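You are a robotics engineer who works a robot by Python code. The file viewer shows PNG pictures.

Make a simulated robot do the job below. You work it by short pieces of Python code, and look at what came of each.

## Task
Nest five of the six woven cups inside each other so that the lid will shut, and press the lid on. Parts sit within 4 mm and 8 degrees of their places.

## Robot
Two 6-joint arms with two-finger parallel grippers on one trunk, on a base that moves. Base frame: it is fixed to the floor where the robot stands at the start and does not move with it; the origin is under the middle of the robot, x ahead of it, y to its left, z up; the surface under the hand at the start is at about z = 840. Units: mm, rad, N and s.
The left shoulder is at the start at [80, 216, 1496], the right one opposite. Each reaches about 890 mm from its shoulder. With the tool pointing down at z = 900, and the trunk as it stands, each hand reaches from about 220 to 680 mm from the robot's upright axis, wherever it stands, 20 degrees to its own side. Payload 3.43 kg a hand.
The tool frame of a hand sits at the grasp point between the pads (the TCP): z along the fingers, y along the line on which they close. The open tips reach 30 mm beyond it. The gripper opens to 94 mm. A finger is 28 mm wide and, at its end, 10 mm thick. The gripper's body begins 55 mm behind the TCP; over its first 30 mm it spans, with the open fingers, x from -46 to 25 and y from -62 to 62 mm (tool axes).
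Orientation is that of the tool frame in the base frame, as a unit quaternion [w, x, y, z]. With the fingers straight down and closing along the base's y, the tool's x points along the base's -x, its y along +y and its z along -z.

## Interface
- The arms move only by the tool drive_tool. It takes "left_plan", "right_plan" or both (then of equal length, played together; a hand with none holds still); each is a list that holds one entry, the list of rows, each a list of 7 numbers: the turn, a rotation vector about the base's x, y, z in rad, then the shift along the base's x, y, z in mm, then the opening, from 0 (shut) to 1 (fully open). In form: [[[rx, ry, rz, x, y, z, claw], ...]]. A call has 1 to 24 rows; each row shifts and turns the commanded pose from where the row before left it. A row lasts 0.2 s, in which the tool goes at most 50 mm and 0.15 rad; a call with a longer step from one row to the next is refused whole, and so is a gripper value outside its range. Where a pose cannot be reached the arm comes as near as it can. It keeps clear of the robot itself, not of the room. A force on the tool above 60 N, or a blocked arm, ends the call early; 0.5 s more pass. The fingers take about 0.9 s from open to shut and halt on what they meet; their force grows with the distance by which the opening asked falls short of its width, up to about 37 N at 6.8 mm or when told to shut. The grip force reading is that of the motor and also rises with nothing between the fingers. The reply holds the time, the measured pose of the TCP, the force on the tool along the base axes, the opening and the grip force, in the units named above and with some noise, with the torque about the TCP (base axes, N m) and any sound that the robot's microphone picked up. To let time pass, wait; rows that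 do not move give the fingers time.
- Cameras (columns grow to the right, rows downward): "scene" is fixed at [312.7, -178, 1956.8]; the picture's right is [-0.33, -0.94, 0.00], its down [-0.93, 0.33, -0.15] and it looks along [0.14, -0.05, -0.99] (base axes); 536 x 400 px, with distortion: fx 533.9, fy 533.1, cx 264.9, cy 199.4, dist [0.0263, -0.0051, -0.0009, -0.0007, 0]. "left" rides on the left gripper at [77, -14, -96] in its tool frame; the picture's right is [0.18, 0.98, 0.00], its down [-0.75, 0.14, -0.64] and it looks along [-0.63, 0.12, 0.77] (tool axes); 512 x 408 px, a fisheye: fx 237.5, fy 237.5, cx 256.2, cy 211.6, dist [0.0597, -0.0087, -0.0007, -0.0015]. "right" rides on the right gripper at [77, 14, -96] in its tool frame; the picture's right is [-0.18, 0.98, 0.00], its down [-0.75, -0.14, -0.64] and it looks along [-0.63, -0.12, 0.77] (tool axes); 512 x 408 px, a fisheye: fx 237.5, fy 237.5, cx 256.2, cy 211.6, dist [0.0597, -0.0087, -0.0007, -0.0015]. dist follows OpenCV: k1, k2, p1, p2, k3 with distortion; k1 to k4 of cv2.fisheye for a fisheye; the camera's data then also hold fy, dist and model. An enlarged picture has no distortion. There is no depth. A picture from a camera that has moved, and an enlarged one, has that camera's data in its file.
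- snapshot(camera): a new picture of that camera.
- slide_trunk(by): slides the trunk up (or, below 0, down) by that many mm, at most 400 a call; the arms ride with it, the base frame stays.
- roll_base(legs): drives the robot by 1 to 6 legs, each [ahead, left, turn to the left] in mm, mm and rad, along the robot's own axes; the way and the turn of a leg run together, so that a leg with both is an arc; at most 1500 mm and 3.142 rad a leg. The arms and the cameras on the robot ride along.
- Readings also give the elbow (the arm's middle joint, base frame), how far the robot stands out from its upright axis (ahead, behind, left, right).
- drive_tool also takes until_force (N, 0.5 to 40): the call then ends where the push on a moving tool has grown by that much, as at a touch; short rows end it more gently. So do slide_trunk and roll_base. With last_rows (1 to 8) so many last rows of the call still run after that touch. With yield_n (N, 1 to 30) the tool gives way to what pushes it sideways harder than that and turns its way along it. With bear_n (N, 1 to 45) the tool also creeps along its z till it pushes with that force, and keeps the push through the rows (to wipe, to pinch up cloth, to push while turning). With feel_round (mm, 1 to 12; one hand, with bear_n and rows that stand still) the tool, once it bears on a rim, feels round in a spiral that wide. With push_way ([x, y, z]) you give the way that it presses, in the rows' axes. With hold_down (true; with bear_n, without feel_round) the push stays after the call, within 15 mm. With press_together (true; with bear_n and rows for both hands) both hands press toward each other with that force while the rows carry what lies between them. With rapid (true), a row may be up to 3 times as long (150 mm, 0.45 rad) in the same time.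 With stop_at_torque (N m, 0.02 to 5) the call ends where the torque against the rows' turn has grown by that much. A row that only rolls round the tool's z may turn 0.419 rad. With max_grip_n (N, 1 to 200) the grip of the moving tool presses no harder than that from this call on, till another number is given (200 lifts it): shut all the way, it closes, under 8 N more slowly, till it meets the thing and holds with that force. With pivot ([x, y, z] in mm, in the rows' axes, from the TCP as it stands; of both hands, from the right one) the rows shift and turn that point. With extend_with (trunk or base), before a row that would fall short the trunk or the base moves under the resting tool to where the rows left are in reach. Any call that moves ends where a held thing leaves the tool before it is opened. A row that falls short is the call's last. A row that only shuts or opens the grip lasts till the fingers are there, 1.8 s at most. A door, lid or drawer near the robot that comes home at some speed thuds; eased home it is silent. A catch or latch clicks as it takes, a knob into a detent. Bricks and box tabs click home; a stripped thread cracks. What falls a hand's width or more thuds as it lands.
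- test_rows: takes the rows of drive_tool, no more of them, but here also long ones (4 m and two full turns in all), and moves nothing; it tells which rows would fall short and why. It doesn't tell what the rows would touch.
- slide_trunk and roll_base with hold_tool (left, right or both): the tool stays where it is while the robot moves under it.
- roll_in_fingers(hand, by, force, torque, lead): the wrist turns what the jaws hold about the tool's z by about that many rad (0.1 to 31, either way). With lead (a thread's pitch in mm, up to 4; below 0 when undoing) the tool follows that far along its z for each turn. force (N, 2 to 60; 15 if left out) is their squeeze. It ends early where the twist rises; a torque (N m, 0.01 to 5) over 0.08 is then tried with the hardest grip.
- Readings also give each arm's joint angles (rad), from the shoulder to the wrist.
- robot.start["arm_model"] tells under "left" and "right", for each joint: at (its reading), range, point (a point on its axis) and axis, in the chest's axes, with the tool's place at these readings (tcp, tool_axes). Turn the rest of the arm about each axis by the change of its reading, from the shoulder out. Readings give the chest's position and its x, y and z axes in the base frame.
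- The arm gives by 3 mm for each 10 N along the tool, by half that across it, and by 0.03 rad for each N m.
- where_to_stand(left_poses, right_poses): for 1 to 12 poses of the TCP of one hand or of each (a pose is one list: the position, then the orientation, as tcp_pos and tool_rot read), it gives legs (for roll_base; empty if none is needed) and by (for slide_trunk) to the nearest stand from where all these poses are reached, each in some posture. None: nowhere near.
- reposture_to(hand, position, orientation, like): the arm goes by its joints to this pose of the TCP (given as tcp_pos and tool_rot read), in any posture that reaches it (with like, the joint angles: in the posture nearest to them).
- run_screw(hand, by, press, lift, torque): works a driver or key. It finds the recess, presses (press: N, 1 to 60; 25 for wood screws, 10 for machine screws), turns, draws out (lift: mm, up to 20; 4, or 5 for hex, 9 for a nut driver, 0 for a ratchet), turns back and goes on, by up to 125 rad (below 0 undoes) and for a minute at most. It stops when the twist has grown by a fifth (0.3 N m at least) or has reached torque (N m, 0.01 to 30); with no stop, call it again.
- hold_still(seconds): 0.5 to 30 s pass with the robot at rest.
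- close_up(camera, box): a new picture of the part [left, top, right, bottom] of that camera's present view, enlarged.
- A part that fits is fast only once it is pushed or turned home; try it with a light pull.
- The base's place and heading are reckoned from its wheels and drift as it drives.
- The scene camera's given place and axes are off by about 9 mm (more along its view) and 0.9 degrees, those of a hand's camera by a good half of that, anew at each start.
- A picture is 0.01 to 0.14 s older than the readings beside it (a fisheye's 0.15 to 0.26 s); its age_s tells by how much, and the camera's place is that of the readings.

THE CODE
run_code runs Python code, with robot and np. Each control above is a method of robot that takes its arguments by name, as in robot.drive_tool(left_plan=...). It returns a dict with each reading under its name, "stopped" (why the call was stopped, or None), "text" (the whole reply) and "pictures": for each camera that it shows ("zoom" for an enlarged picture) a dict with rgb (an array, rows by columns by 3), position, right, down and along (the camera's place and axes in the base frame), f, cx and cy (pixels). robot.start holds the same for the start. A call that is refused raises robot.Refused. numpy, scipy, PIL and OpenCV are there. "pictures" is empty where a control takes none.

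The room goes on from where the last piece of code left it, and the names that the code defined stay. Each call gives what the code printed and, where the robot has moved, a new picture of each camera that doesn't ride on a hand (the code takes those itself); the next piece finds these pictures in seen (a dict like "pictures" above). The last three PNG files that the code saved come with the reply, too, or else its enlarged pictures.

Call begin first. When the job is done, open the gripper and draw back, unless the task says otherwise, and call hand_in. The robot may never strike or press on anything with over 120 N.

Request:
begin()

```text
The code runs in /workdir/runs/start0.
t: 0.0
left_tcp_pos: [577.6, 342.4, 1094.0]
left_tool_rot: [0.0, 0.0, 1.0, 0.0]
left_wrist_force: [-0.3, -0.2, 0.0]
left_ft_torque: [-0.03, 0.01, -0.02]
left_finger_gap: 94.2
left_grip_force: 0.0
left_joint angles: [0.25, 0.515, 0.0, 1.496, 0.0, -2.011, -0.25]
left_elbow: [283.7, 269.6, 1199.9]
right_tcp_pos: [397.9, -450.0, 999.5]
right_tool_rot: [0.0, 0.0, 1.0, 0.0]
right_wrist_force: [0.5, 0.9, 0.1]
right_ft_torque: [-0.01, -0.03, 0.01]
right_finger_gap: 94.3
right_grip_force: 0.0
right_joint angles: [0.635, 0.124, 0.0, 1.768, 0.0, -1.89, -0.634]
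right_elbow: [146.2, -265.4, 1142.1]
trunk travel left (down, up): [-827.0, 13.0]
robot x, y, heading: [-2.7, -0.2, 0.006]
stands out: [626.0, 332.0, 405.0, 512.0]
chest position: [-0.4, -0.5, 1495.3]
chest axes: [[1.0, 0.0, -0.0002], [0.0, 1.0, 0.0], [0.0002, 0.0, 1.0]]
at 0 s; pictures: scene
```

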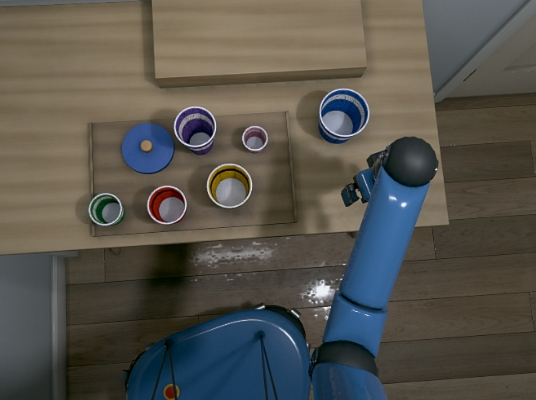

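```python
import os, PIL.Image as Im
print(robot.start.keys())
print(robot.start['arm_model'])
print({k:v for k,v in robot.start['pictures']['scene'].items() if k!='rgb'})
r=robot.close_up(camera='scene',box=[70,70,390,250])
print(r['text'])
r=robot.close_up(camera='scene',box=[80,95,220,235])
r=robot.close_up(camera='scene',box=[190,75,380,225])
```

```text
dict_keys(['stopped', 'text', 't', 'left_tcp_pos', 'left_tool_rot', 'left_wrist_force', 'left_ft_torque', 'left_finger_gap', 'left_grip_force', 'left_joint angles', 'left_elbow', 'right_tcp_pos', 'right_tool_rot', 'right_wrist_force', 'right_ft_torque', 'right_finger_gap', 'right_grip_force', 'right_joint angles', 'right_elbow', 'trunk travel left (down, up)', 'robot x, y, heading', 'stands out', 'chest position', 'chest axes', 'pictures', 'arm_model'])
{'left': {'at': [0.24993, 0.5154, 0.0, 1.4954, 0.0, -2.0101, -0.24993], 'range': [[-1.8675, 1.8675], [-1.15192, 2.16421], [0.0, 0.0], [0.03491, 2.56563], [-2.86234, 2.86234], [-2.00713, 2.00713], [-3.00197, 3.00197]], 'point': [[79.6, 215.7, 102.1], [79.7, 215.6, 0.2], [131.6, 228.9, -94.4], [284.0, 267.8, -296.8], [388.4, 294.5, -287.0], [577.7, 342.8, -195.0], [577.7, 342.8, -265.0]], 'axis': [[-0.0002, 0.0, 1.0], [0.2474, -0.9689, 0.0001], [0.0, 0.0, 0.0], [0.2474, -0.9689, 0.0001], [-0.8765, -0.2238, -0.4262], [0.2474, -0.9689, 0.0], [-0.001, -0.0002, 1.0]], 'slides': [False, False, False, False, False, False, False], 'tcp': [577.9, 342.8, -400.0], 'tool_axes': [[-1.0, -0.0001, -0.001], [-0.0001, 1.0, 0.0002], [0.001, 0.0002, -1.0]]}, 'right': {'at': [0.63565, 0.12322, 0.0, 1.76749, 0.0007, -1.88967, -0.63408], 'range': [[-1.8675, 1.8675], [-1.15192, 2.16421], [0.0, 0.0], [0.03491, 2.56563], [-2.86234, 2.86234], [-2.00713, 2.00713], [-3.00197, 3.00197]], 'point':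 [[79.6, -215.6, 102.1], [79.7, -215.6, 0.2], [90.4, -223.5, -107.7], [145.1, -263.9, -354.9], [232.1, -328.0, -358.1], [397.1, -449.8, -290.1], [397.2, -449.8, -360.1]], 'axis': [[0.0002, 0.0, -1.0], [-0.5937, -0.8047, -0.0001], [0.0, 0.0, 0.0], [-0.5937, -0.8047, -0.0001], [0.7638, -0.5636, 0.3146], [-0.5935, -0.8048, -0.0007], [0.0013, 0.0, -1.0]], 'slides': [False, False, False, False, False, False, False], 'tcp': [397.3, -449.8, -495.1], 'tool_axes': [[-1.0, 0.0013, -0.0013], [0.0013, 1.0, 0.0], [0.0013, 0.0, -1.0]]}}
{'position': array([ 312.7, -178. , 1956.8]), 'right': array([-0.3317, -0.9434,  0.    ]), 'down': array([-0.9323,  0.3278, -0.1526]), 'along': array([ 0.144 , -0.0506, -0.9883]), 'f': 533.9, 'cx': 264.9, 'cy': 199.4, 'fy': 533.1, 'dist': array([ 0.0263, -0.0051, -0.0009, -0.0007,  0.    ]), 'model': 'radial', 'age_s': 0.051}
1.68 times; it has an f, cx and cy of its own
at 0 s; pictures: 002_zoom.png, 003_zoom.png, 004_zoom.png
```

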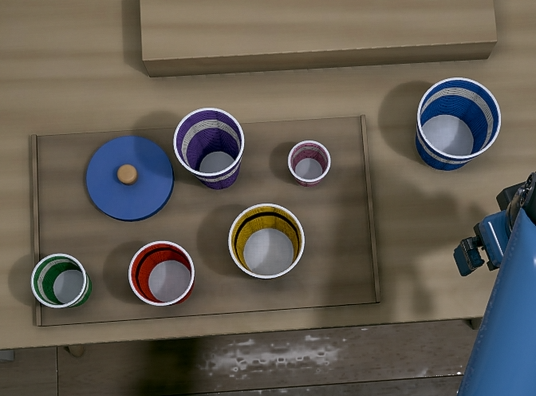

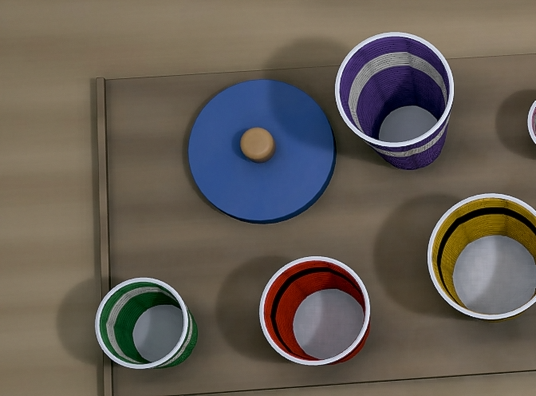

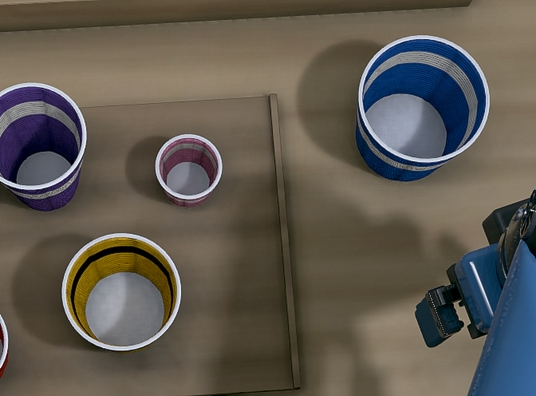

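```python
import cv2
from scipy.spatial.transform import Rotation as Rot
def rays(p,uv):
    uv=np.array(uv,float).reshape(-1,2)
    K=np.array([[p['f'],0,p['cx']],[0,p.get('fy',p['f']),p['cy']],[0,0,1]])
    m=p.get('model')
    if m=='radial': n=cv2.undistortPoints(uv[:,None],K,np.array(p['dist']))[:,0]
    elif m is not None and 'fish' in m: n=cv2.fisheye.undistortPoints(uv[:,None],K,np.array(p['dist']))[:,0]
    else: n=(uv-[p['cx'],p['cy']])/[K[0,0],K[1,1]]
    d=n[:,:1]*np.array(p['right'])+n[:,1:]*np.array(p['down'])+np.array(p['along'])
    return d/np.linalg.norm(d,axis=1,keepdims=True)
def onz(p,uv,z):
    d=rays(p,uv); o=np.array(p['position'])
    return o+d*((z-o[2])/d[:,2:3])
def proj(p,P):
    P=np.array(P,float).reshape(-1,3)-np.array(p['position'])
    M=np.array([p['right'],p['down'],p['along']]); c=P@np.linalg.inv(M)
    K=np.array([[p['f'],0,p['cx']],[0,p.get('fy',p['f']),p['cy']],[0,0,1]])
    m=p.get('model')
    if m=='radial': return cv2.projectPoints(c,np.zeros(3),np.zeros(3),K,np.array(p['dist']))[0][:,0]
    if m is not None and 'fish' in m: return cv2.fisheye.projectPoints(c[:,None],np.zeros(3),np.zeros(3),K,np.array(p['dist']))[0][:,0]
    return c[:,:2]/c[:,2:]*[K[0,0],K[1,1]]+[p['cx'],p['cy']]
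def save(p,name,s=2):
    a=p['rgb'] if isinstance(p,dict) else p
    Im.fromarray(cv2.resize(np.ascontiguousarray(a),None,fx=s,fy=s,interpolation=cv2.INTER_CUBIC)).save(name)
S0=robot.start['pictures']['scene']
for n,uv in dict(blue=(338,124),yellow=(231,192),purple=(199,141),red=(171,208),green=(111,211),pink=(255,143),lid=(148,149)).items():
    print(n,onz(S0,uv,845).round(0))
print(onz(S0,[(91,123),(288,111),(297,222),(92,236),(447,224),(0,254),(156,86),(366,75)],840).round(0))
L=robot.snapshot(camera='left')['pictures']['left']; R=robot.snapshot(camera='right')['pictures']['right']
print({k:v for k,v in L.items() if k!='rgb'})
save(L,'l.png');save(R,'r.png')
```

```text
blue [[ 578. -438.  845.]]
yellow [[ 513. -173.  845.]]
purple [[ 641. -144.  845.]]
red [[523. -43. 845.]]
green [[558.  77. 845.]]
pink [[ 597. -256.  845.]]
lid [[660. -36. 845.]]
[[ 757.   63.  840.]
 [ 642. -347.  840.]
 [ 408. -283.  840.]
 [ 522.  131.  840.]
 [ 299. -578.  840.]
 [ 549.  320.  840.]
 [ 791.  -94.  840.]
 [ 662. -536.  840.]]
{'position': array([ 501.8,  329.9, 1190.2]), 'right': array([-1.858e-01,  9.826e-01,  1.000e-04]), 'down': array([0.753 , 0.1422, 0.6425]), 'along': array([ 0.6313,  0.1194, -0.7663]), 'f': 237.5, 'cx': 256.2, 'cy': 211.6, 'fy': 237.5, 'dist': array([ 0.0597, -0.0087, -0.0007, -0.0015]), 'model': 'fisheye', 'age_s': 0.186}
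at 0 s; pictures: l.png, r.png
```

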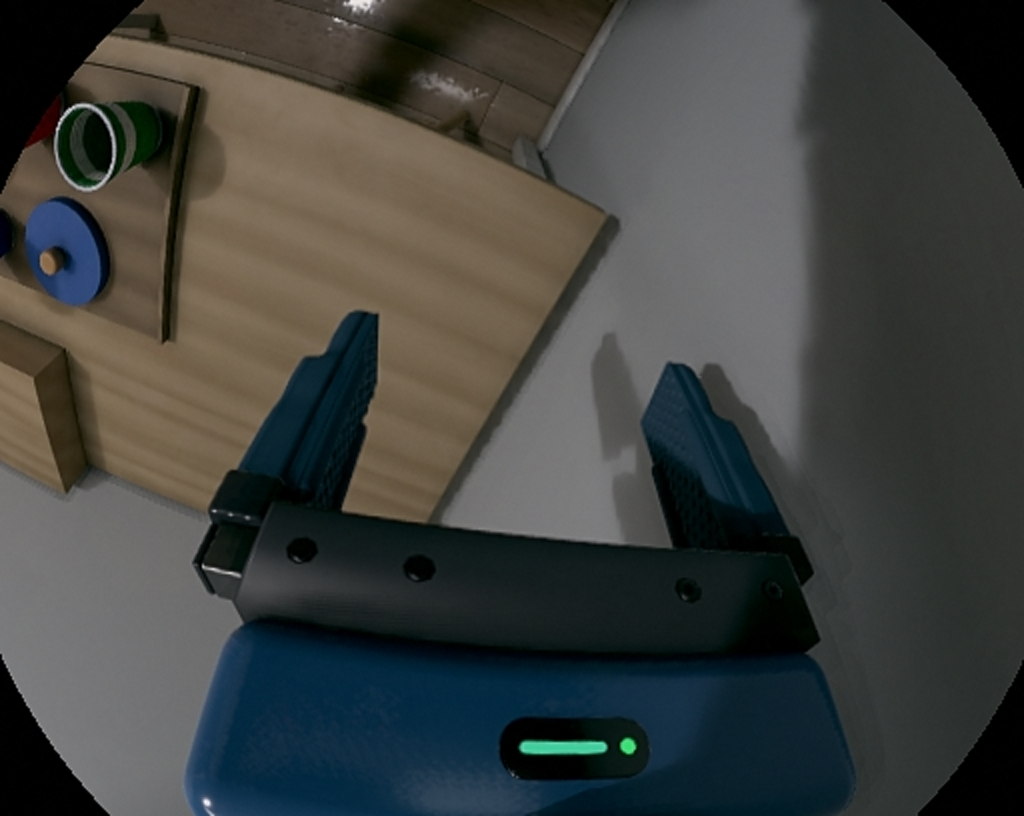

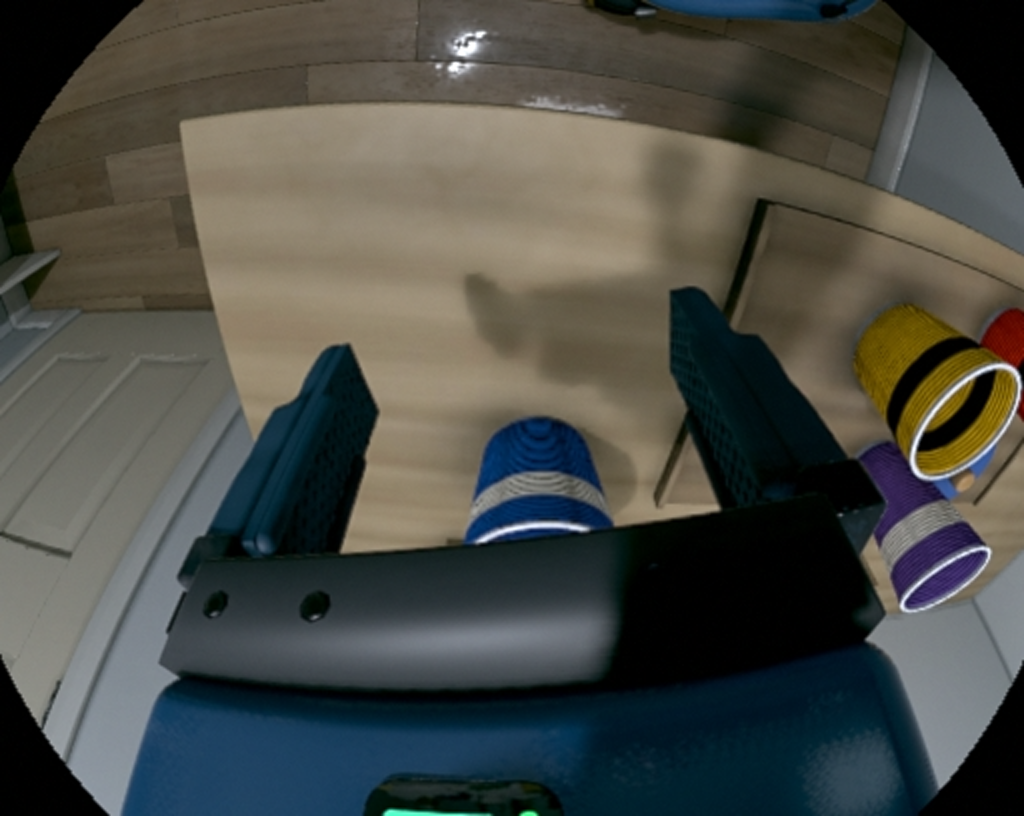

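```python
ST={'r':robot.start}
OP={'left':1.0,'right':1.0}
def upd(r):
    if 'right_tcp_pos' in r: ST['r']=r
    return r
def pos(h): return np.array(ST['r'][h+'_tcp_pos'],float)
def q2R(q): return Rot.from_quat([q[1],q[2],q[3],q[0]])
def R2q(R): x,y,z,w=R.as_quat(); return [w,x,y,z]
def rot(h): return q2R(ST['r'][h+'_tool_rot'])
DOWN=q2R([0,0,1,0])
def yawR(deg): return Rot.from_euler('z',deg,degrees=True)*DOWN
def mkrows(h,p=None,R=None,op=None,step=35,rstep=0.12):
    d=np.zeros(3) if p is None else np.array(p,float)-pos(h)
    rv=np.zeros(3) if R is None else (R*rot(h).inv()).as_rotvec()
    n=int(max(1,np.ceil(np.linalg.norm(d)/step),np.ceil(np.linalg.norm(rv)/rstep)))
    o=OP[h] if op is None else op
    return [[*(rv/n),*(d/n),o] for _ in range(n)]
def show(r,h):
    print('t',r['t'],h,'pos',r[h+'_tcp_pos'],'rv',((q2R(r[h+'_tool_rot'])*DOWN.inv()).as_rotvec()*57.3).round(1),'F',r[h+'_wrist_force'],'T',r[h+'_ft_torque'],'gap',r[h+'_finger_gap'],'gf',r[h+'_grip_force'],'stop',r['stopped'])
    for k in r:
        if 'sound' in k or 'heard' in k: print(k,r[k])
def drive(h,rows,**kw):
    rows=[[float(x) for x in row] for row in rows]
    for i in range(0,len(rows),24):
        r=upd(robot.drive_tool(**{h+'_plan':[rows[i:i+24]]},**kw))
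        OP[h]=rows[i:i+24][-1][6]
        if r['stopped']: break
    show(r,h)
    return r
def move(h,p=None,R=None,op=None,step=35,rstep=0.12,**kw):
    return drive(h,mkrows(h,p,R,op,step,rstep),**kw)
def snap(h): return robot.snapshot(camera=h)['pictures'][h]
V={}
r=move('right',[400,-450,1110])
print(r['text'])
r=move('right',[560,-430,1110]); V['a']=snap('right')
r=move('right',[560,-230,1110]); V['b']=snap('right')
r=move('right',[600,-60,1110]); V['c']=snap('right')
for k in 'abc': save(V[k],k+'.png')
```

```text
t 0.9 right pos [399.6, -450.6, 1040.8] rv [-0.1 -0.2  0. ] F [0.0, -0.3, 0.0] T [-0.02, -0.01, 0.05] gap 94.3 gf 0.0 stop None
t: 0.9
left_tcp_pos: [577.9, 342.4, 1093.6]
left_tool_rot: [0.0, 0.0, 1.0, 0.0]
left_wrist_force: [0.1, -0.7, 0.4]
left_ft_torque: [0.01, 0.01, 0.0]
left_finger_gap: 94.2
left_grip_force: 0.1
left_joint angles: [0.25, 0.517, 0.0, 1.494, 0.0, -2.009, -0.25]
left_elbow: [283.7, 269.6, 1199.9]
right_tcp_pos: [399.6, -450.6, 1040.8]
right_tool_rot: [0.002, 0.0, 1.0, -0.001]
right_wrist_force: [0.0, -0.3, 0.0]
right_ft_torque: [-0.02, -0.01, 0.05]
right_finger_gap: 94.3
right_grip_force: 0.0
right_joint angles: [0.635, 0.155, 0.0, 1.859, 0.0, -2.011, -0.634]
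right_elbow: [153.2, -271.0, 1144.2]
right hand out of reach, approached as far as the arm can: row 2 (row 2: joint 5 at its end (1 is at the shoulder); short by 13.0 mm and 0.0 rad)
right joints allow a turn about the tool's z of: [3.491, -2.269]
trunk travel left (down, up): [-827.0, 13.0]
robot x, y, heading: [-2.7, -0.2, 0.006]
stands out: [627.0, 332.0, 405.0, 513.0]
chest position: [-0.3, -0.6, 1495.3]
chest axes: [[1.0, 0.0, -0.0003], [0.0, 1.0, 0.0], [0.0003, 0.0, 1.0]]
t 1.7 right pos [408.7, -449.4, 1043.2] rv [-0.3 -0.7 -0.1] F [-0.1, -0.2, -0.5] T [-0.02, 0.02, 0.01] gap 94.3 gf 0.1 stop None
t 2.2 right pos [414.2, -439.8, 1046.0] rv [-0.3 -0.6 -0.1] F [-0.8, 0.1, 0.8] T [0.02, 0.01, 0.01] gap 94.3 gf 0.1 stop None
t 3.0 right pos [426.1, -420.7, 1047.5] rv [-0.7 -1.  -0.1] F [0.3, 0.2, 0.2] T [0.01, -0.03, -0.02] gap 94.3 gf 0.0 stop None
at 3 s; pictures: scene, a.png, b.png, c.png
```

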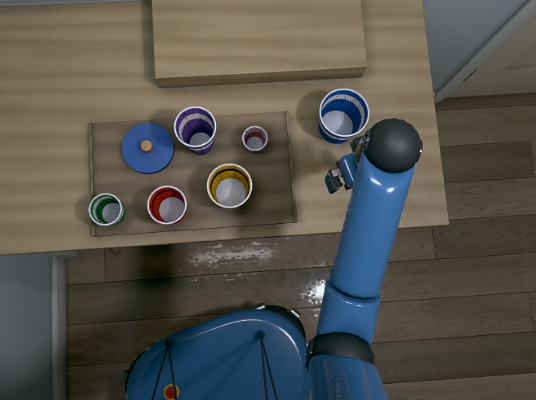

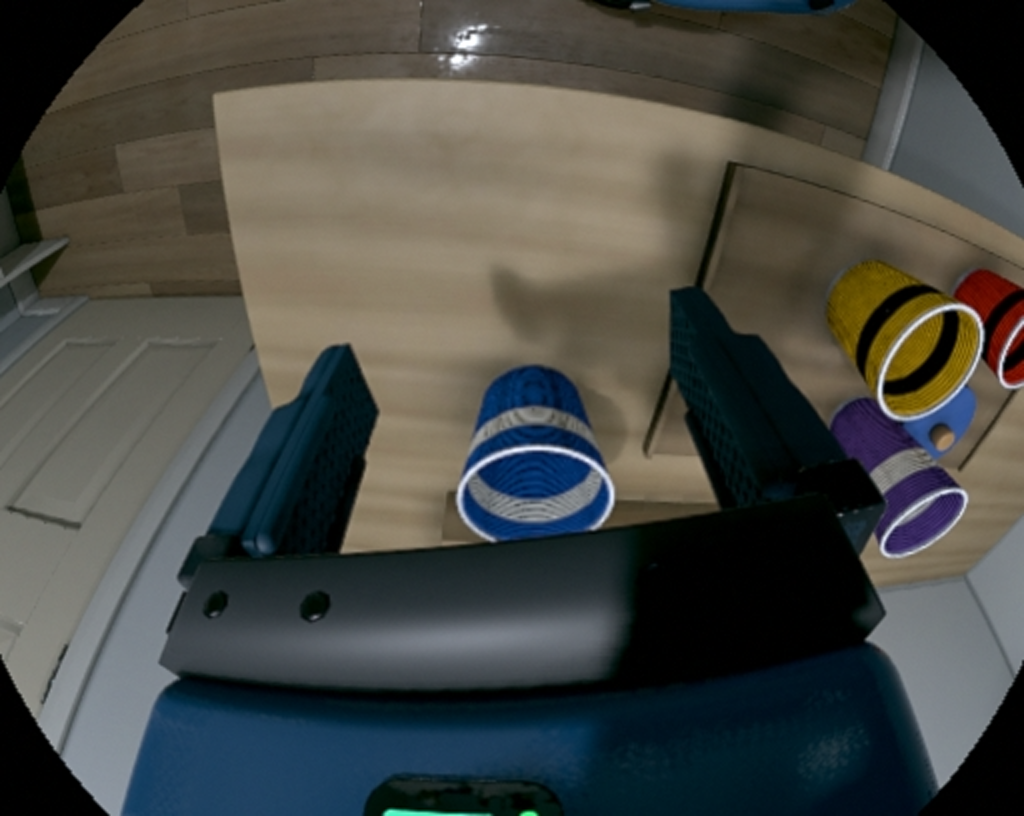

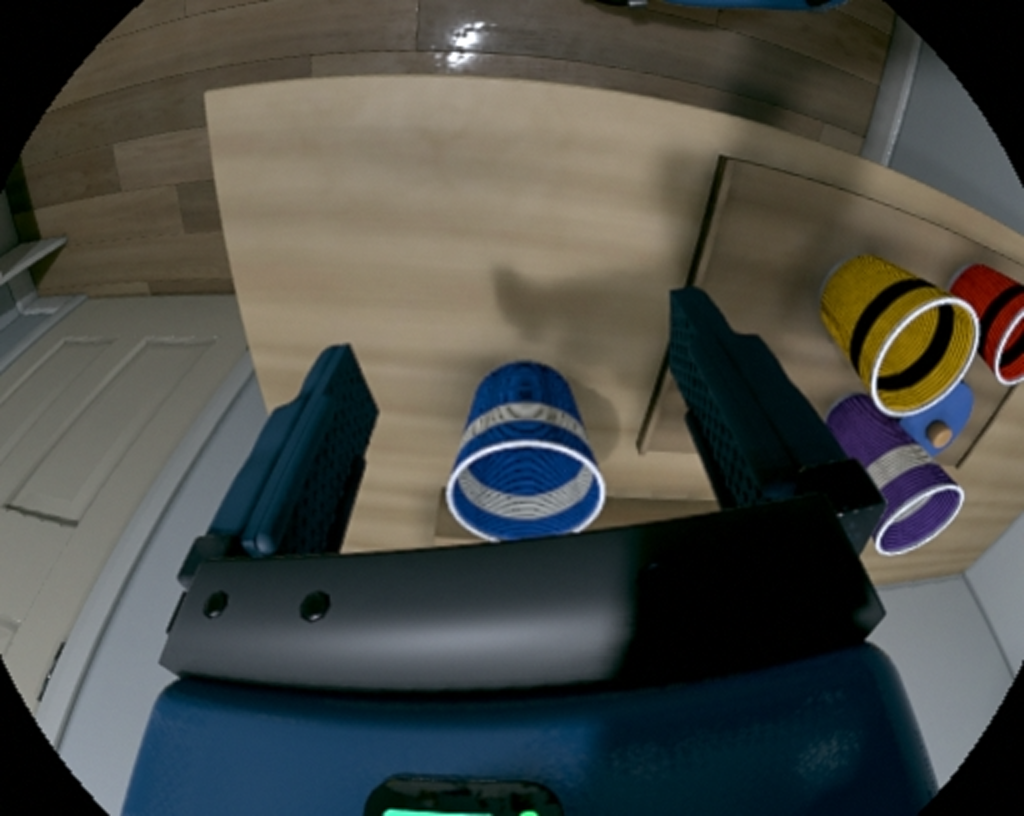

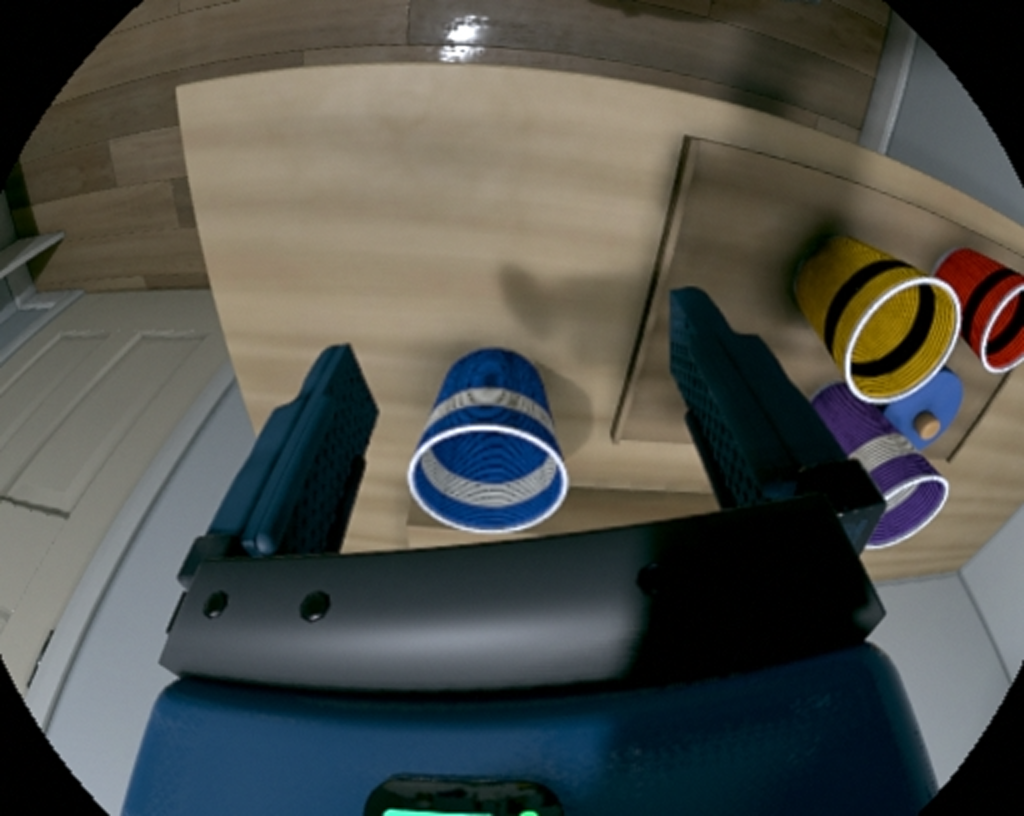

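```python
def show(r,h):
    print('t',r['t'],h,'pos',r[h+'_tcp_pos'],'rv',((q2R(r[h+'_tool_rot'])*DOWN.inv()).as_rotvec()*57.3).round(1),'F',r[h+'_wrist_force'],'T',r[h+'_ft_torque'],'gap',r[h+'_finger_gap'],'gf',r[h+'_grip_force'],'stop',r['stopped'])
    for l in r['text'].split('\n'):
        k=l.split(':')[0]
        if not (k.startswith(('left_','right_','trunk travel','robot x','stands out','chest','t','at ')) and (k in r or k.startswith('at '))) and 'joints allow' not in l: print('  >>',l)
def zmax(x,y):
    rr=np.hypot(x-79.6,y+216); return 1392-364*np.sqrt(max(0,1-((rr-303)/364)**2))
V['a0']=V.pop('c'); V.pop('a');V.pop('b'); V['R0']=R; V['L0']=L
r=move('right',[480,-430,1050],DOWN)
r=move('right',[580,-430,1090],DOWN); robot.hold_still(seconds=0.5); V['a']=snap('right')
r=move('right',[600,-230,1085],DOWN); robot.hold_still(seconds=0.5);V['b']=snap('right')
r=move('right',[600,-50,1085],DOWN); robot.hold_still(seconds=0.5);V['c']=snap('right')
for k in 'abc': save(V[k],k+'.png')
```

```text
t 4.0 right pos [478.2, -429.8, 1049.0] rv [-0.1 -0.1 -0.1] F [-0.5, 0.9, -0.7] T [0.01, -0.02, 0.01] gap 94.3 gf 0.0 stop None
t 5.4 right pos [580.5, -430.3, 1088.9] rv [0.1 0.2 0.2] F [-1.3, 0.9, 0.1] T [0.0, 0.0, 0.0] gap 94.3 gf 0.0 stop None
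t 7.7 right pos [601.8, -230.9, 1085.0] rv [0.1 0.1 0.2] F [-0.5, 0.1, -0.8] T [0.0, 0.02, -0.02] gap 94.3 gf 0.0 stop None
t 9.9 right pos [595.8, -47.8, 1085.3] rv [-0.1 -0.3 -0.3] F [0.7, 0.4, 0.2] T [-0.01, 0.01, 0.02] gap 94.3 gf 0.1 stop None
at 10 s; pictures: scene, a.png, b.png, c.png
```

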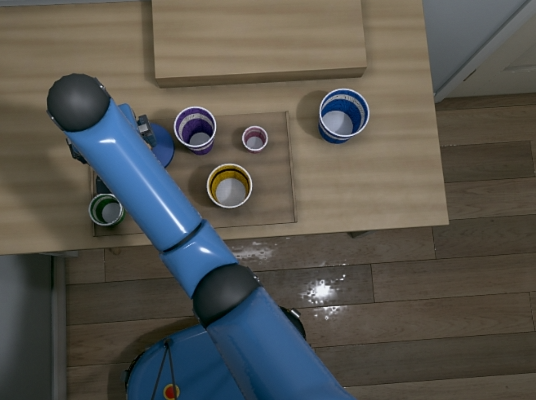

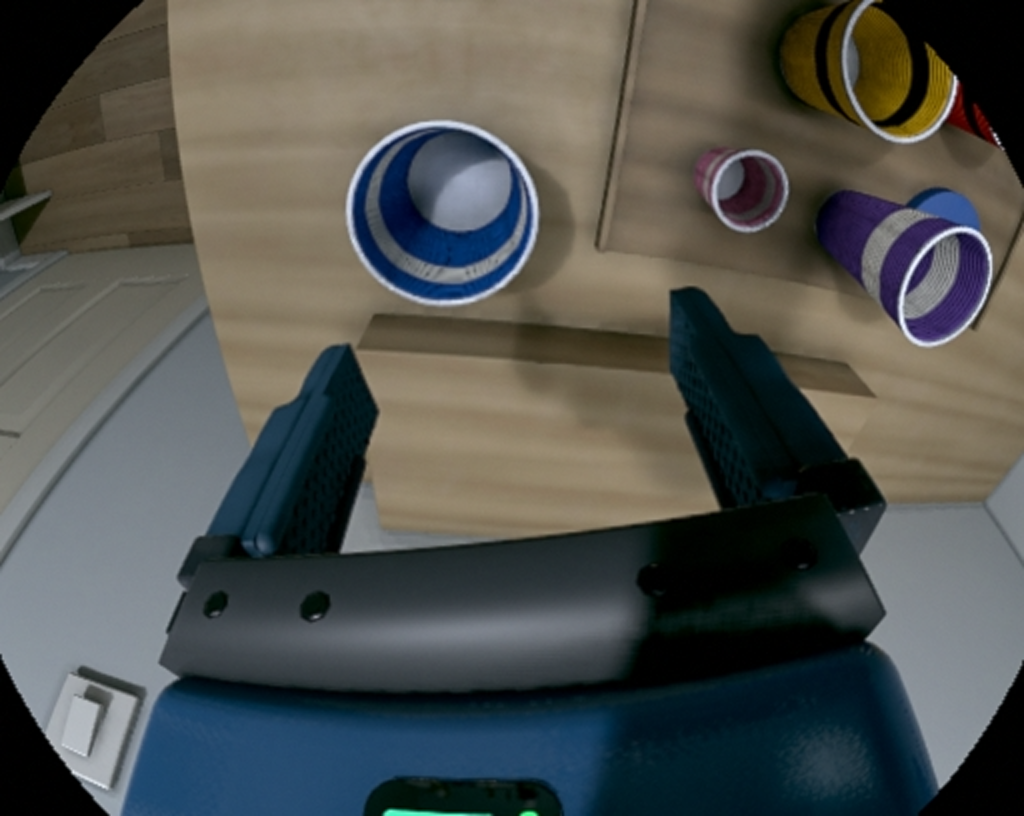

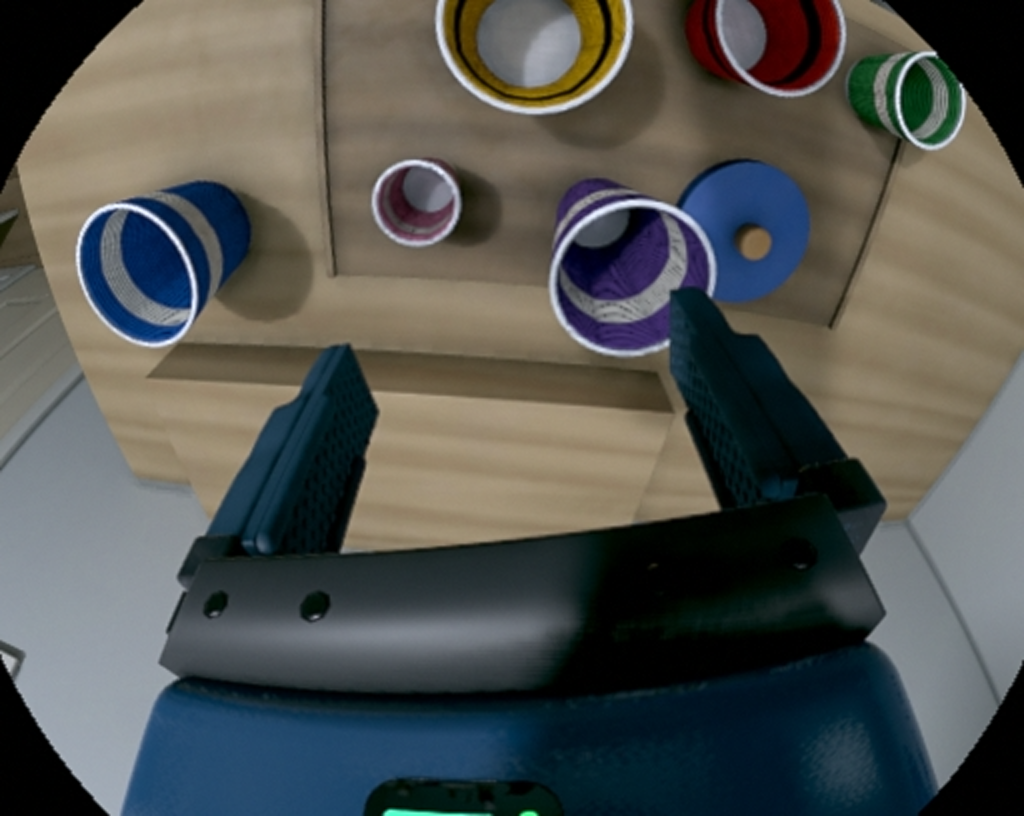

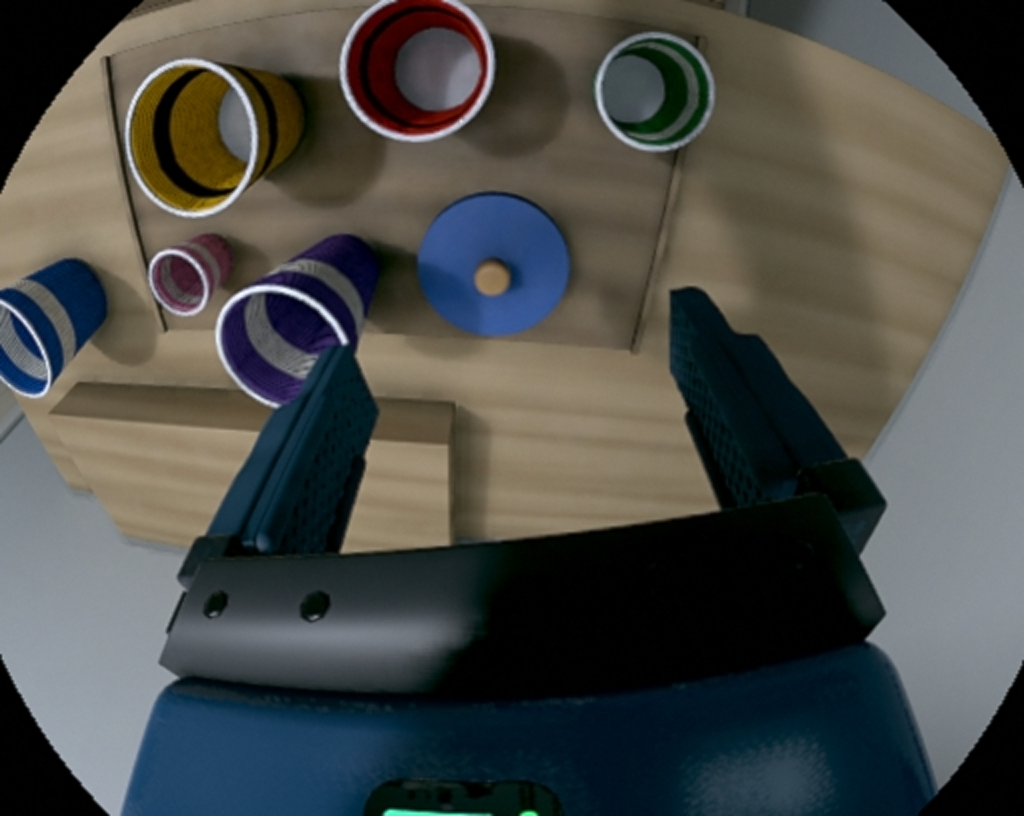

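```python
def view(k,p,yaw):
    move('right',p,yawR(yaw)); upd(robot.hold_still(seconds=0.5)); V[k]=snap('right'); V[k]['tcp']=pos('right'); V[k]['R']=rot('right')
view('d',[540,0,1085],0)
view('e',[560,-80,1085],60)
view('f',[560,-200,1075],-60)
view('g',[510,-210,1050],0)
view('h',[560,-350,1085],70)
view('i',[560,-400,1085],-60)
view('j',[540,-430,1050],0)
def tile(ks,name,s=1):
    ims=[(V[k]['rgb'] if isinstance(k,str) else k) for k in ks]
    while len(ims)%2: ims.append(np.zeros_like(ims[0]))
    save(np.vstack([np.hstack(ims[i:i+2]) for i in range(0,len(ims),2)]),name,s)
tile('defg','a.png');tile('hij','b.png')
```

```text
t 11.4 right pos [542.9, -1.1, 1084.9] rv [ 0.2  0.1 -0.3] F [0.7, 0.5, -0.1] T [0.01, 0.04, 0.03] gap 94.3 gf 0.1 stop None
t 14.5 right pos [559.3, -79.0, 1084.2] rv [-0.2 -0.2 60.3] F [-0.3, -0.2, 0.7] T [0.02, 0.0, 0.01] gap 94.3 gf 0.2 stop None
t 16.6 right pos [561.4, -119.2, 1080.8] rv [ 0.1 -0.3 19.8] F [1.1, 0.0, 0.3] T [-0.03, 0.0, 0.01] gap 94.3 gf 0.1 stop None
  >> right hand out of reach, approached as far as the arm can: row 7 (row 7: joint 5 at its end (1 is at the shoulder); short by 8.0 mm and 0.122 rad)
t 18.4 right pos [508.7, -209.3, 1049.0] rv [0.  0.  0.2] F [0.0, 0.3, -1.1] T [-0.01, 0.0, -0.01] gap 94.3 gf 0.1 stop None
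t 19.9 right pos [521.0, -241.1, 1055.3] rv [ 0.  -0.2 16.2] F [-1.2, 0.7, 0.9] T [-0.01, -0.01, -0.05] gap 94.3 gf 0.0 stop None
  >> right hand out of reach, approached as far as the arm can: row 3 (row 3: joint 5 at its end (1 is at the shoulder); short by 8.0 mm and 0.052 rad)
t 23.2 right pos [559.9, -398.7, 1085.8] rv [  0.2   0.1 -60.3] F [-0.5, -0.2, 0.3] T [-0.01, 0.01, 0.02] gap 94.3 gf 0.2 stop None
t 25.8 right pos [540.3, -429.9, 1048.3] rv [ 0.  -0.1  0. ] F [-0.8, -0.3, 0.0] T [-0.01, 0.0, -0.02] gap 94.3 gf 0.1 stop None
at 26 s; pictures: scene, a.png, b.png
```

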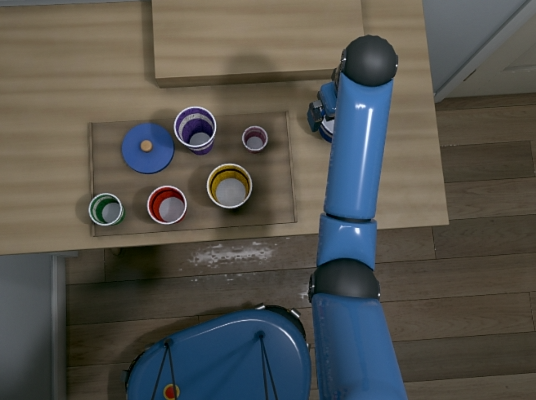

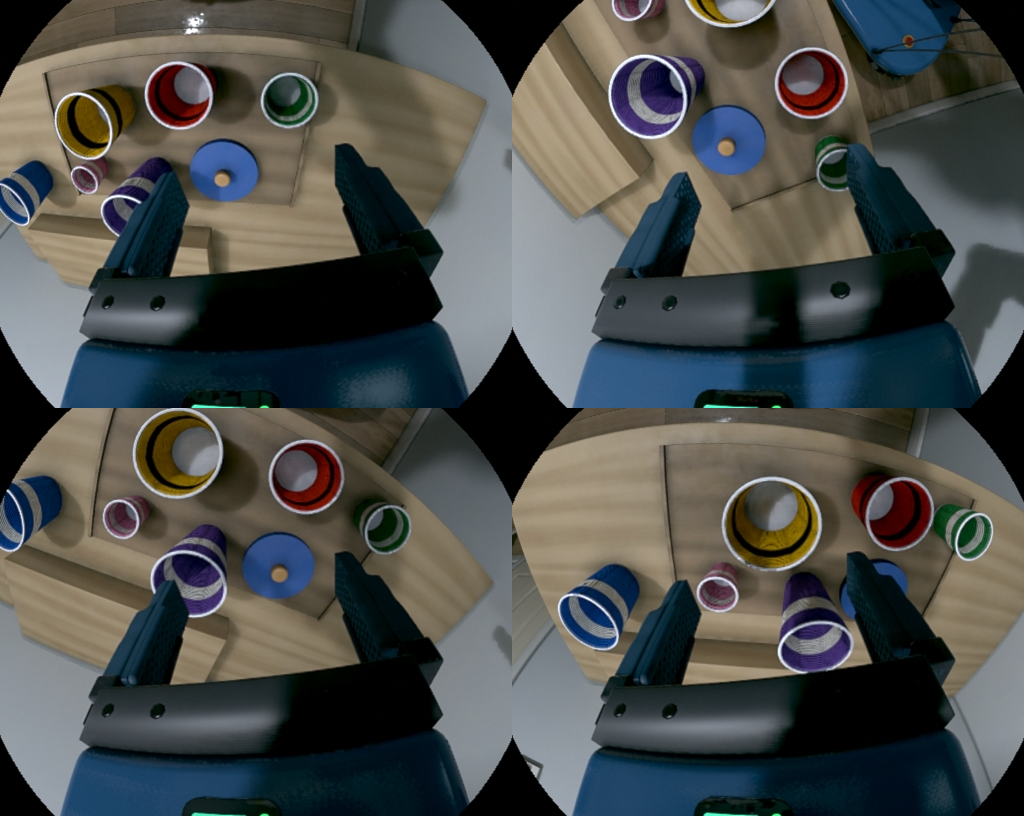

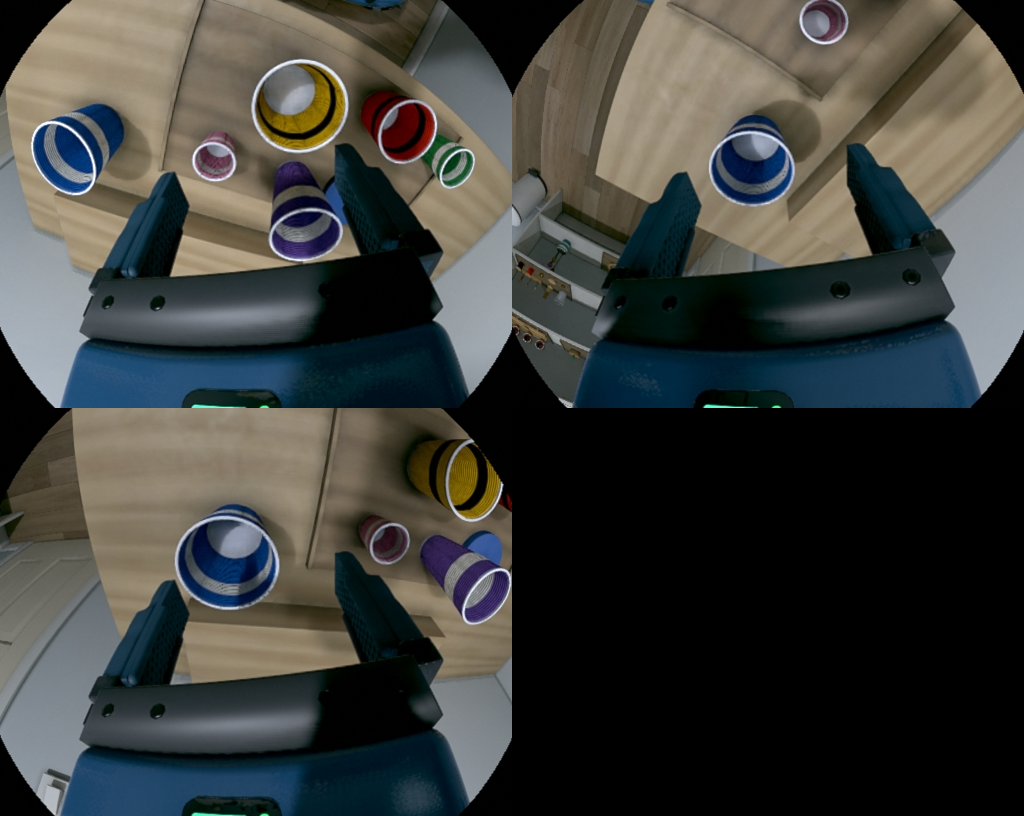

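```python
from scipy.optimize import least_squares
from scipy.ndimage import map_coordinates
def tri(obs):
    A=np.zeros((3,3));b=np.zeros(3)
    for p,uv in obs:
        d=rays(p,uv)[0];M=np.eye(3)-np.outer(d,d);A+=M;b+=M@np.array(p['position'])
    return np.linalg.solve(A,b)
h=lambda u,v:(u/2,v/2)
C={}
C['blue']=[*tri([(V['a'],h(443,212)),(V['b'],h(138,273)),(V['a0'],h(488,478)),(V['i'],(240,168)),(V['h'],(65,155))]),45]
C['yellow']=[*tri([(V['c'],h(193,137)),(V['g'],(260,116)),(V['h'],(299,105)),(V['a0'],h(902,339))]),42]
C['purple']=[*tri([(V['b'],h(633,277)),(V['a'],h(945,286)),(V['e'],(137,96)),(V['h'],(306,234))]),38]
C['red']=[*tri([(V['c'],h(417,66)),(V['d'],(179,95)),(V['h'],(406,131)),(V['g'],(388,105))]),36]
C['green']=[*tri([(V['c'],h(655,92)),(V['d'],(290,100)),(V['b'],h(930,101)),(V['g'],(461,127))]),30]
C['pink']=[*tri([(V['a'],h(750,191)),(V['b'],h(416,203)),(V['c'],h(180,281)),(V['h'],(214,161))]),25]
knob=tri([(V['c'],h(492,279)),(V['b'],h(755,244)),(V['d'],(222,179)),(V['e'],(214,148))])
print(knob)
for k in C: print(k,np.round(C[k],1))
def circ(c,n=72):
    t=np.arange(n)*2*np.pi/n
    return np.c_[c[0]+c[3]*np.cos(t),c[1]+c[3]*np.sin(t),np.full(n,c[2])]
def overlay(p,cs,s=2,col=(255,0,255)):
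    im=cv2.resize(np.ascontiguousarray(p['rgb']),None,fx=s,fy=s,interpolation=cv2.INTER_CUBIC)
    for c in cs:
        P=circ(c) if np.ndim(c)==1 else c
        if ((P-p['position'])@np.array(p['along'])).min()<5: continue
        for u,v in proj(p,P): cv2.circle(im,(int(round((u+.5)*s-.5)),int(round((v+.5)*s-.5))),1,col,-1)
    return im
save(overlay(V['b'],C.values()),'a.png',1);save(overlay(V['h'],C.values()),'b.png',1)
```

```text
[644.61515443 -71.12229702 879.75553304]
blue [ 561.2 -462.2  938.8   45. ]
yellow [ 497.5 -201.4  936.2   42. ]
purple [ 616.6 -178.2  978.5   38. ]
red [503.9 -75.9 926.1  36. ]
green [537.3  39.3 915.1  30. ]
pink [ 580.  -282.9  904.6   25. ]
at 26 s; pictures: a.png, b.png
```

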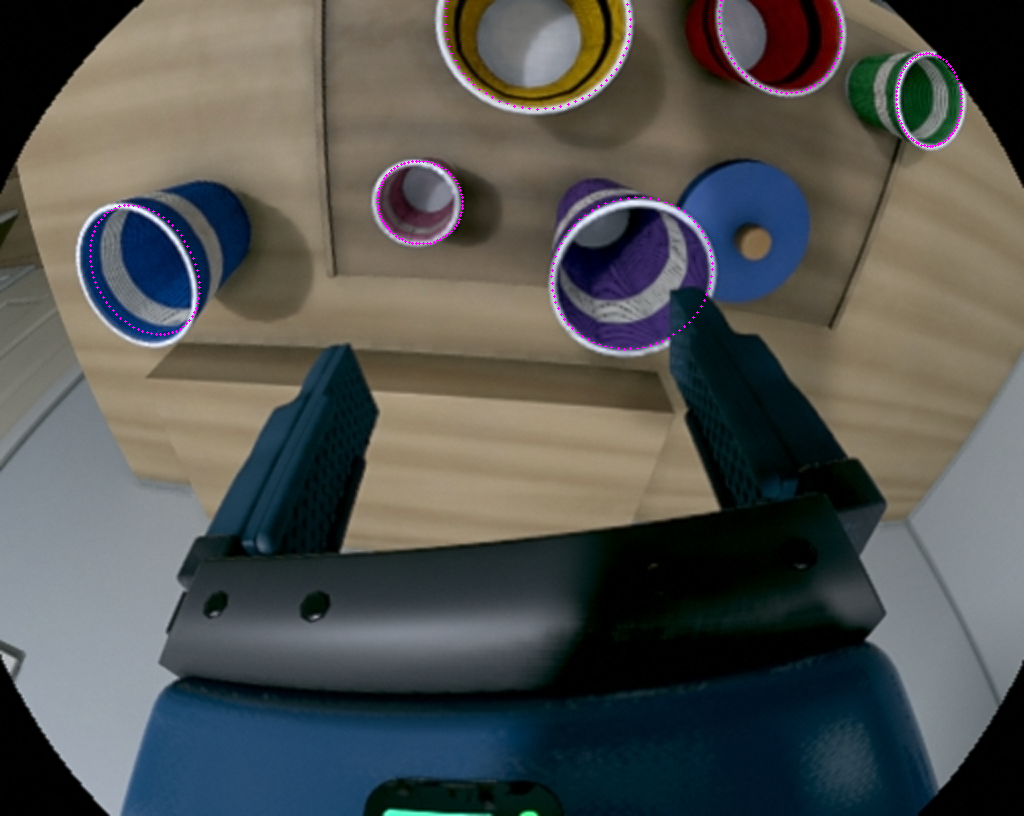

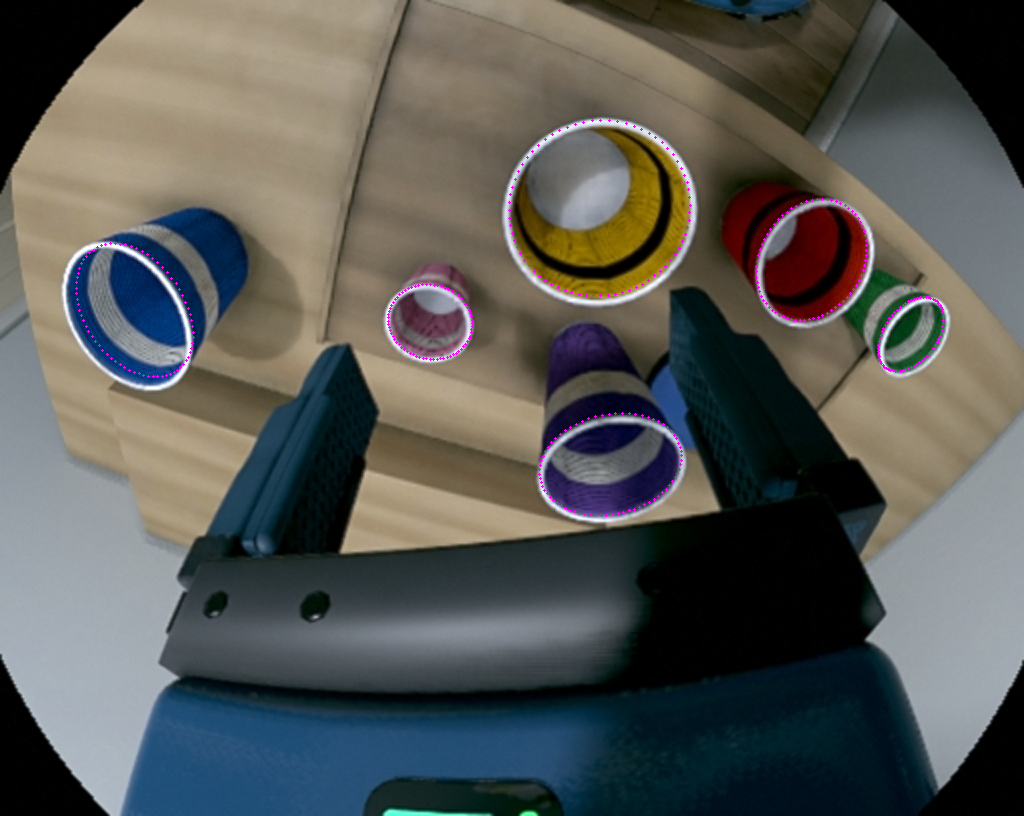

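```python
def corr(p,x):
    # x: rotvec(deg) and shift(mm) in camera axes
    M=np.array([p['right'],p['down'],p['along']]).T
    U,_,Vt=np.linalg.svd(M);M=U@Vt
    M2=M@Rot.from_rotvec(np.radians(x[:3])).as_matrix()
    q=dict(p);q['right'],q['down'],q['along']=M2.T;q['position']=np.array(p['position'])+M@np.array(x[3:6]);return q
def rimpts(p,c,w=5,n=72,thr=135):
    P=circ(c,n)
    if ((P-p['position'])@np.array(p['along'])).min()<5: return np.zeros((0,2))
    uv=proj(p,P);t=np.roll(uv,-1,0)-np.roll(uv,1,0);t/=np.linalg.norm(t,axis=1,keepdims=True);nr=np.c_[t[:,1],-t[:,0]]
    g=p['rgb'].astype(float).min(2); H,W=g.shape
    s=np.arange(-w-3,w+3.01,.25);out=[]
    for a,b in zip(uv,nr):
        q=a+s[:,None]*b
        if q.min()<1 or q[:,0].max()>W-2 or q[:,1].max()>H-2: continue
        v=map_coordinates(g,[q[:,1],q[:,0]],order=1)
        i=12+np.argmax(v[12:-12])
        if v[i]<thr: continue
        lo=max(v[max(0,i-16):i].min(),v[i:i+17].min())
        if v[i]-lo<35: continue
        m=(v[i]+lo)/2;l=i;r_=i
        while l>0 and v[l-1]>m:l-=1
        while r_<len(v)-1 and v[r_+1]>m:r_+=1
        ww=v[l:r_+1]-m;out.append(a+b*(s[l:r_+1]@ww/ww.sum()))
    return np.array(out).reshape(-1,2)
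def cres(p,c,uv):
    # pixel distance from points to projected circle
    X=onz(p,uv,c[2]);d=X[:,:2]-c[:2];th=np.arctan2(d[:,1],d[:,0])
    f=lambda th:proj(p,np.c_[c[0]+c[3]*np.cos(th),c[1]+c[3]*np.sin(th),np.full(len(th),c[2])])
    a=f(th);t=f(th+.01)-a;t/=np.linalg.norm(t,axis=1,keepdims=True)
    e=uv-a;return e[:,0]*t[:,1]-e[:,1]*t[:,0]
names=list(C);C['blue']=[561,-464,945,49];C['yellow'][3]=43.5
keys=['a0','R0']+list('abcdefghij');XR=np.zeros(6)
for it,w in enumerate([6,4,2.5]):
    O=[(k,n,rimpts(corr(V[k],XR),np.array(C[n]),w)) for k in keys for n in names]
    O=[o for o in O if len(o[2])>20]
    def res(x):
        cams={k:corr(V[k],x[:6]) for k in keys}
        return np.concatenate([cres(cams[k],x[6+4*names.index(n):10+4*names.index(n)],uv) for k,n,uv in O]+[x[:3]/.4,x[3:6]/3])
    s=least_squares(res,np.r_[XR,np.concatenate([C[n] for n in names])],loss='soft_l1',f_scale=.5)
    XR=s.x[:6]
    for i,n in enumerate(names):C[n]=s.x[6+4*i:10+4*i]
    print(len(O),np.median(abs(s.fun)),np.std(s.fun),XR.round(2))
for n in names:print(n,C[n].round(1))
for k in keys:
    print(k,[(n,round(float(np.sqrt(np.mean(cres(corr(V[k],XR),C[n],uv)**2))),2)) for kk,n,uv in O if kk==k])
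save(overlay(corr(V['h'],XR),C.values()),'b.png',1)
```

```text
56 0.36231403697485204 0.6700261189083108 [-0.02 -0.18 -0.16  1.02 -6.58 12.37]
56 0.37052740771560566 0.6818801271184404 [-0.02 -0.19 -0.16  1.09 -6.4  12.14]
56 0.37216878712647816 0.6760957092261094 [-0.02 -0.19 -0.16  1.1  -6.5  12.27]
blue [ 564.2 -463.3  933.8   48. ]
yellow [ 500.8 -202.6  929.6   41.9]
purple [ 621.4 -177.8  966.3   38. ]
red [506.9 -77.5 917.5  36. ]
green [539.8  37.2 906.2  30.1]
pink [ 582.1 -284.   894.6   24.2]
a0 [('blue', 0.95), ('yellow', 0.98), ('purple', 0.59), ('red', 0.73)]
R0 [('yellow', 0.37), ('purple', 0.22)]
a [('blue', 0.76), ('yellow', 0.67), ('purple', 0.54), ('pink', 0.64)]
b [('blue', 0.69), ('yellow', 1.07), ('purple', 0.84), ('red', 0.83), ('green', 1.07), ('pink', 0.9)]
c [('blue', 0.41), ('yellow', 0.27), ('purple', 0.63), ('red', 0.22), ('green', 0.11), ('pink', 0.47)]
d [('blue', 0.37), ('yellow', 0.29), ('purple', 0.44), ('red', 0.21), ('green', 0.14), ('pink', 0.39)]
e [('yellow', 0.68), ('purple', 0.29), ('red', 0.44), ('green', 0.12), ('pink', 0.16)]
f [('blue', 0.66), ('yellow', 1.94), ('purple', 1.38), ('red', 1.41), ('pink', 1.16)]
g [('blue', 0.18), ('yellow', 0.39), ('purple', 0.58), ('red', 0.65), ('green', 0.15), ('pink', 0.28)]
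h [('blue', 0.33), ('yellow', 0.55), ('purple', 0.85), ('red', 0.68), ('green', 0.36), ('pink', 0.38)]
i [('blue', 0.55), ('pink', 0.55)]
j [('blue', 0.17), ('yellow', 0.24), ('purple', 0.26), ('pink', 0.21)]
at 26 s; pictures: b.png
```

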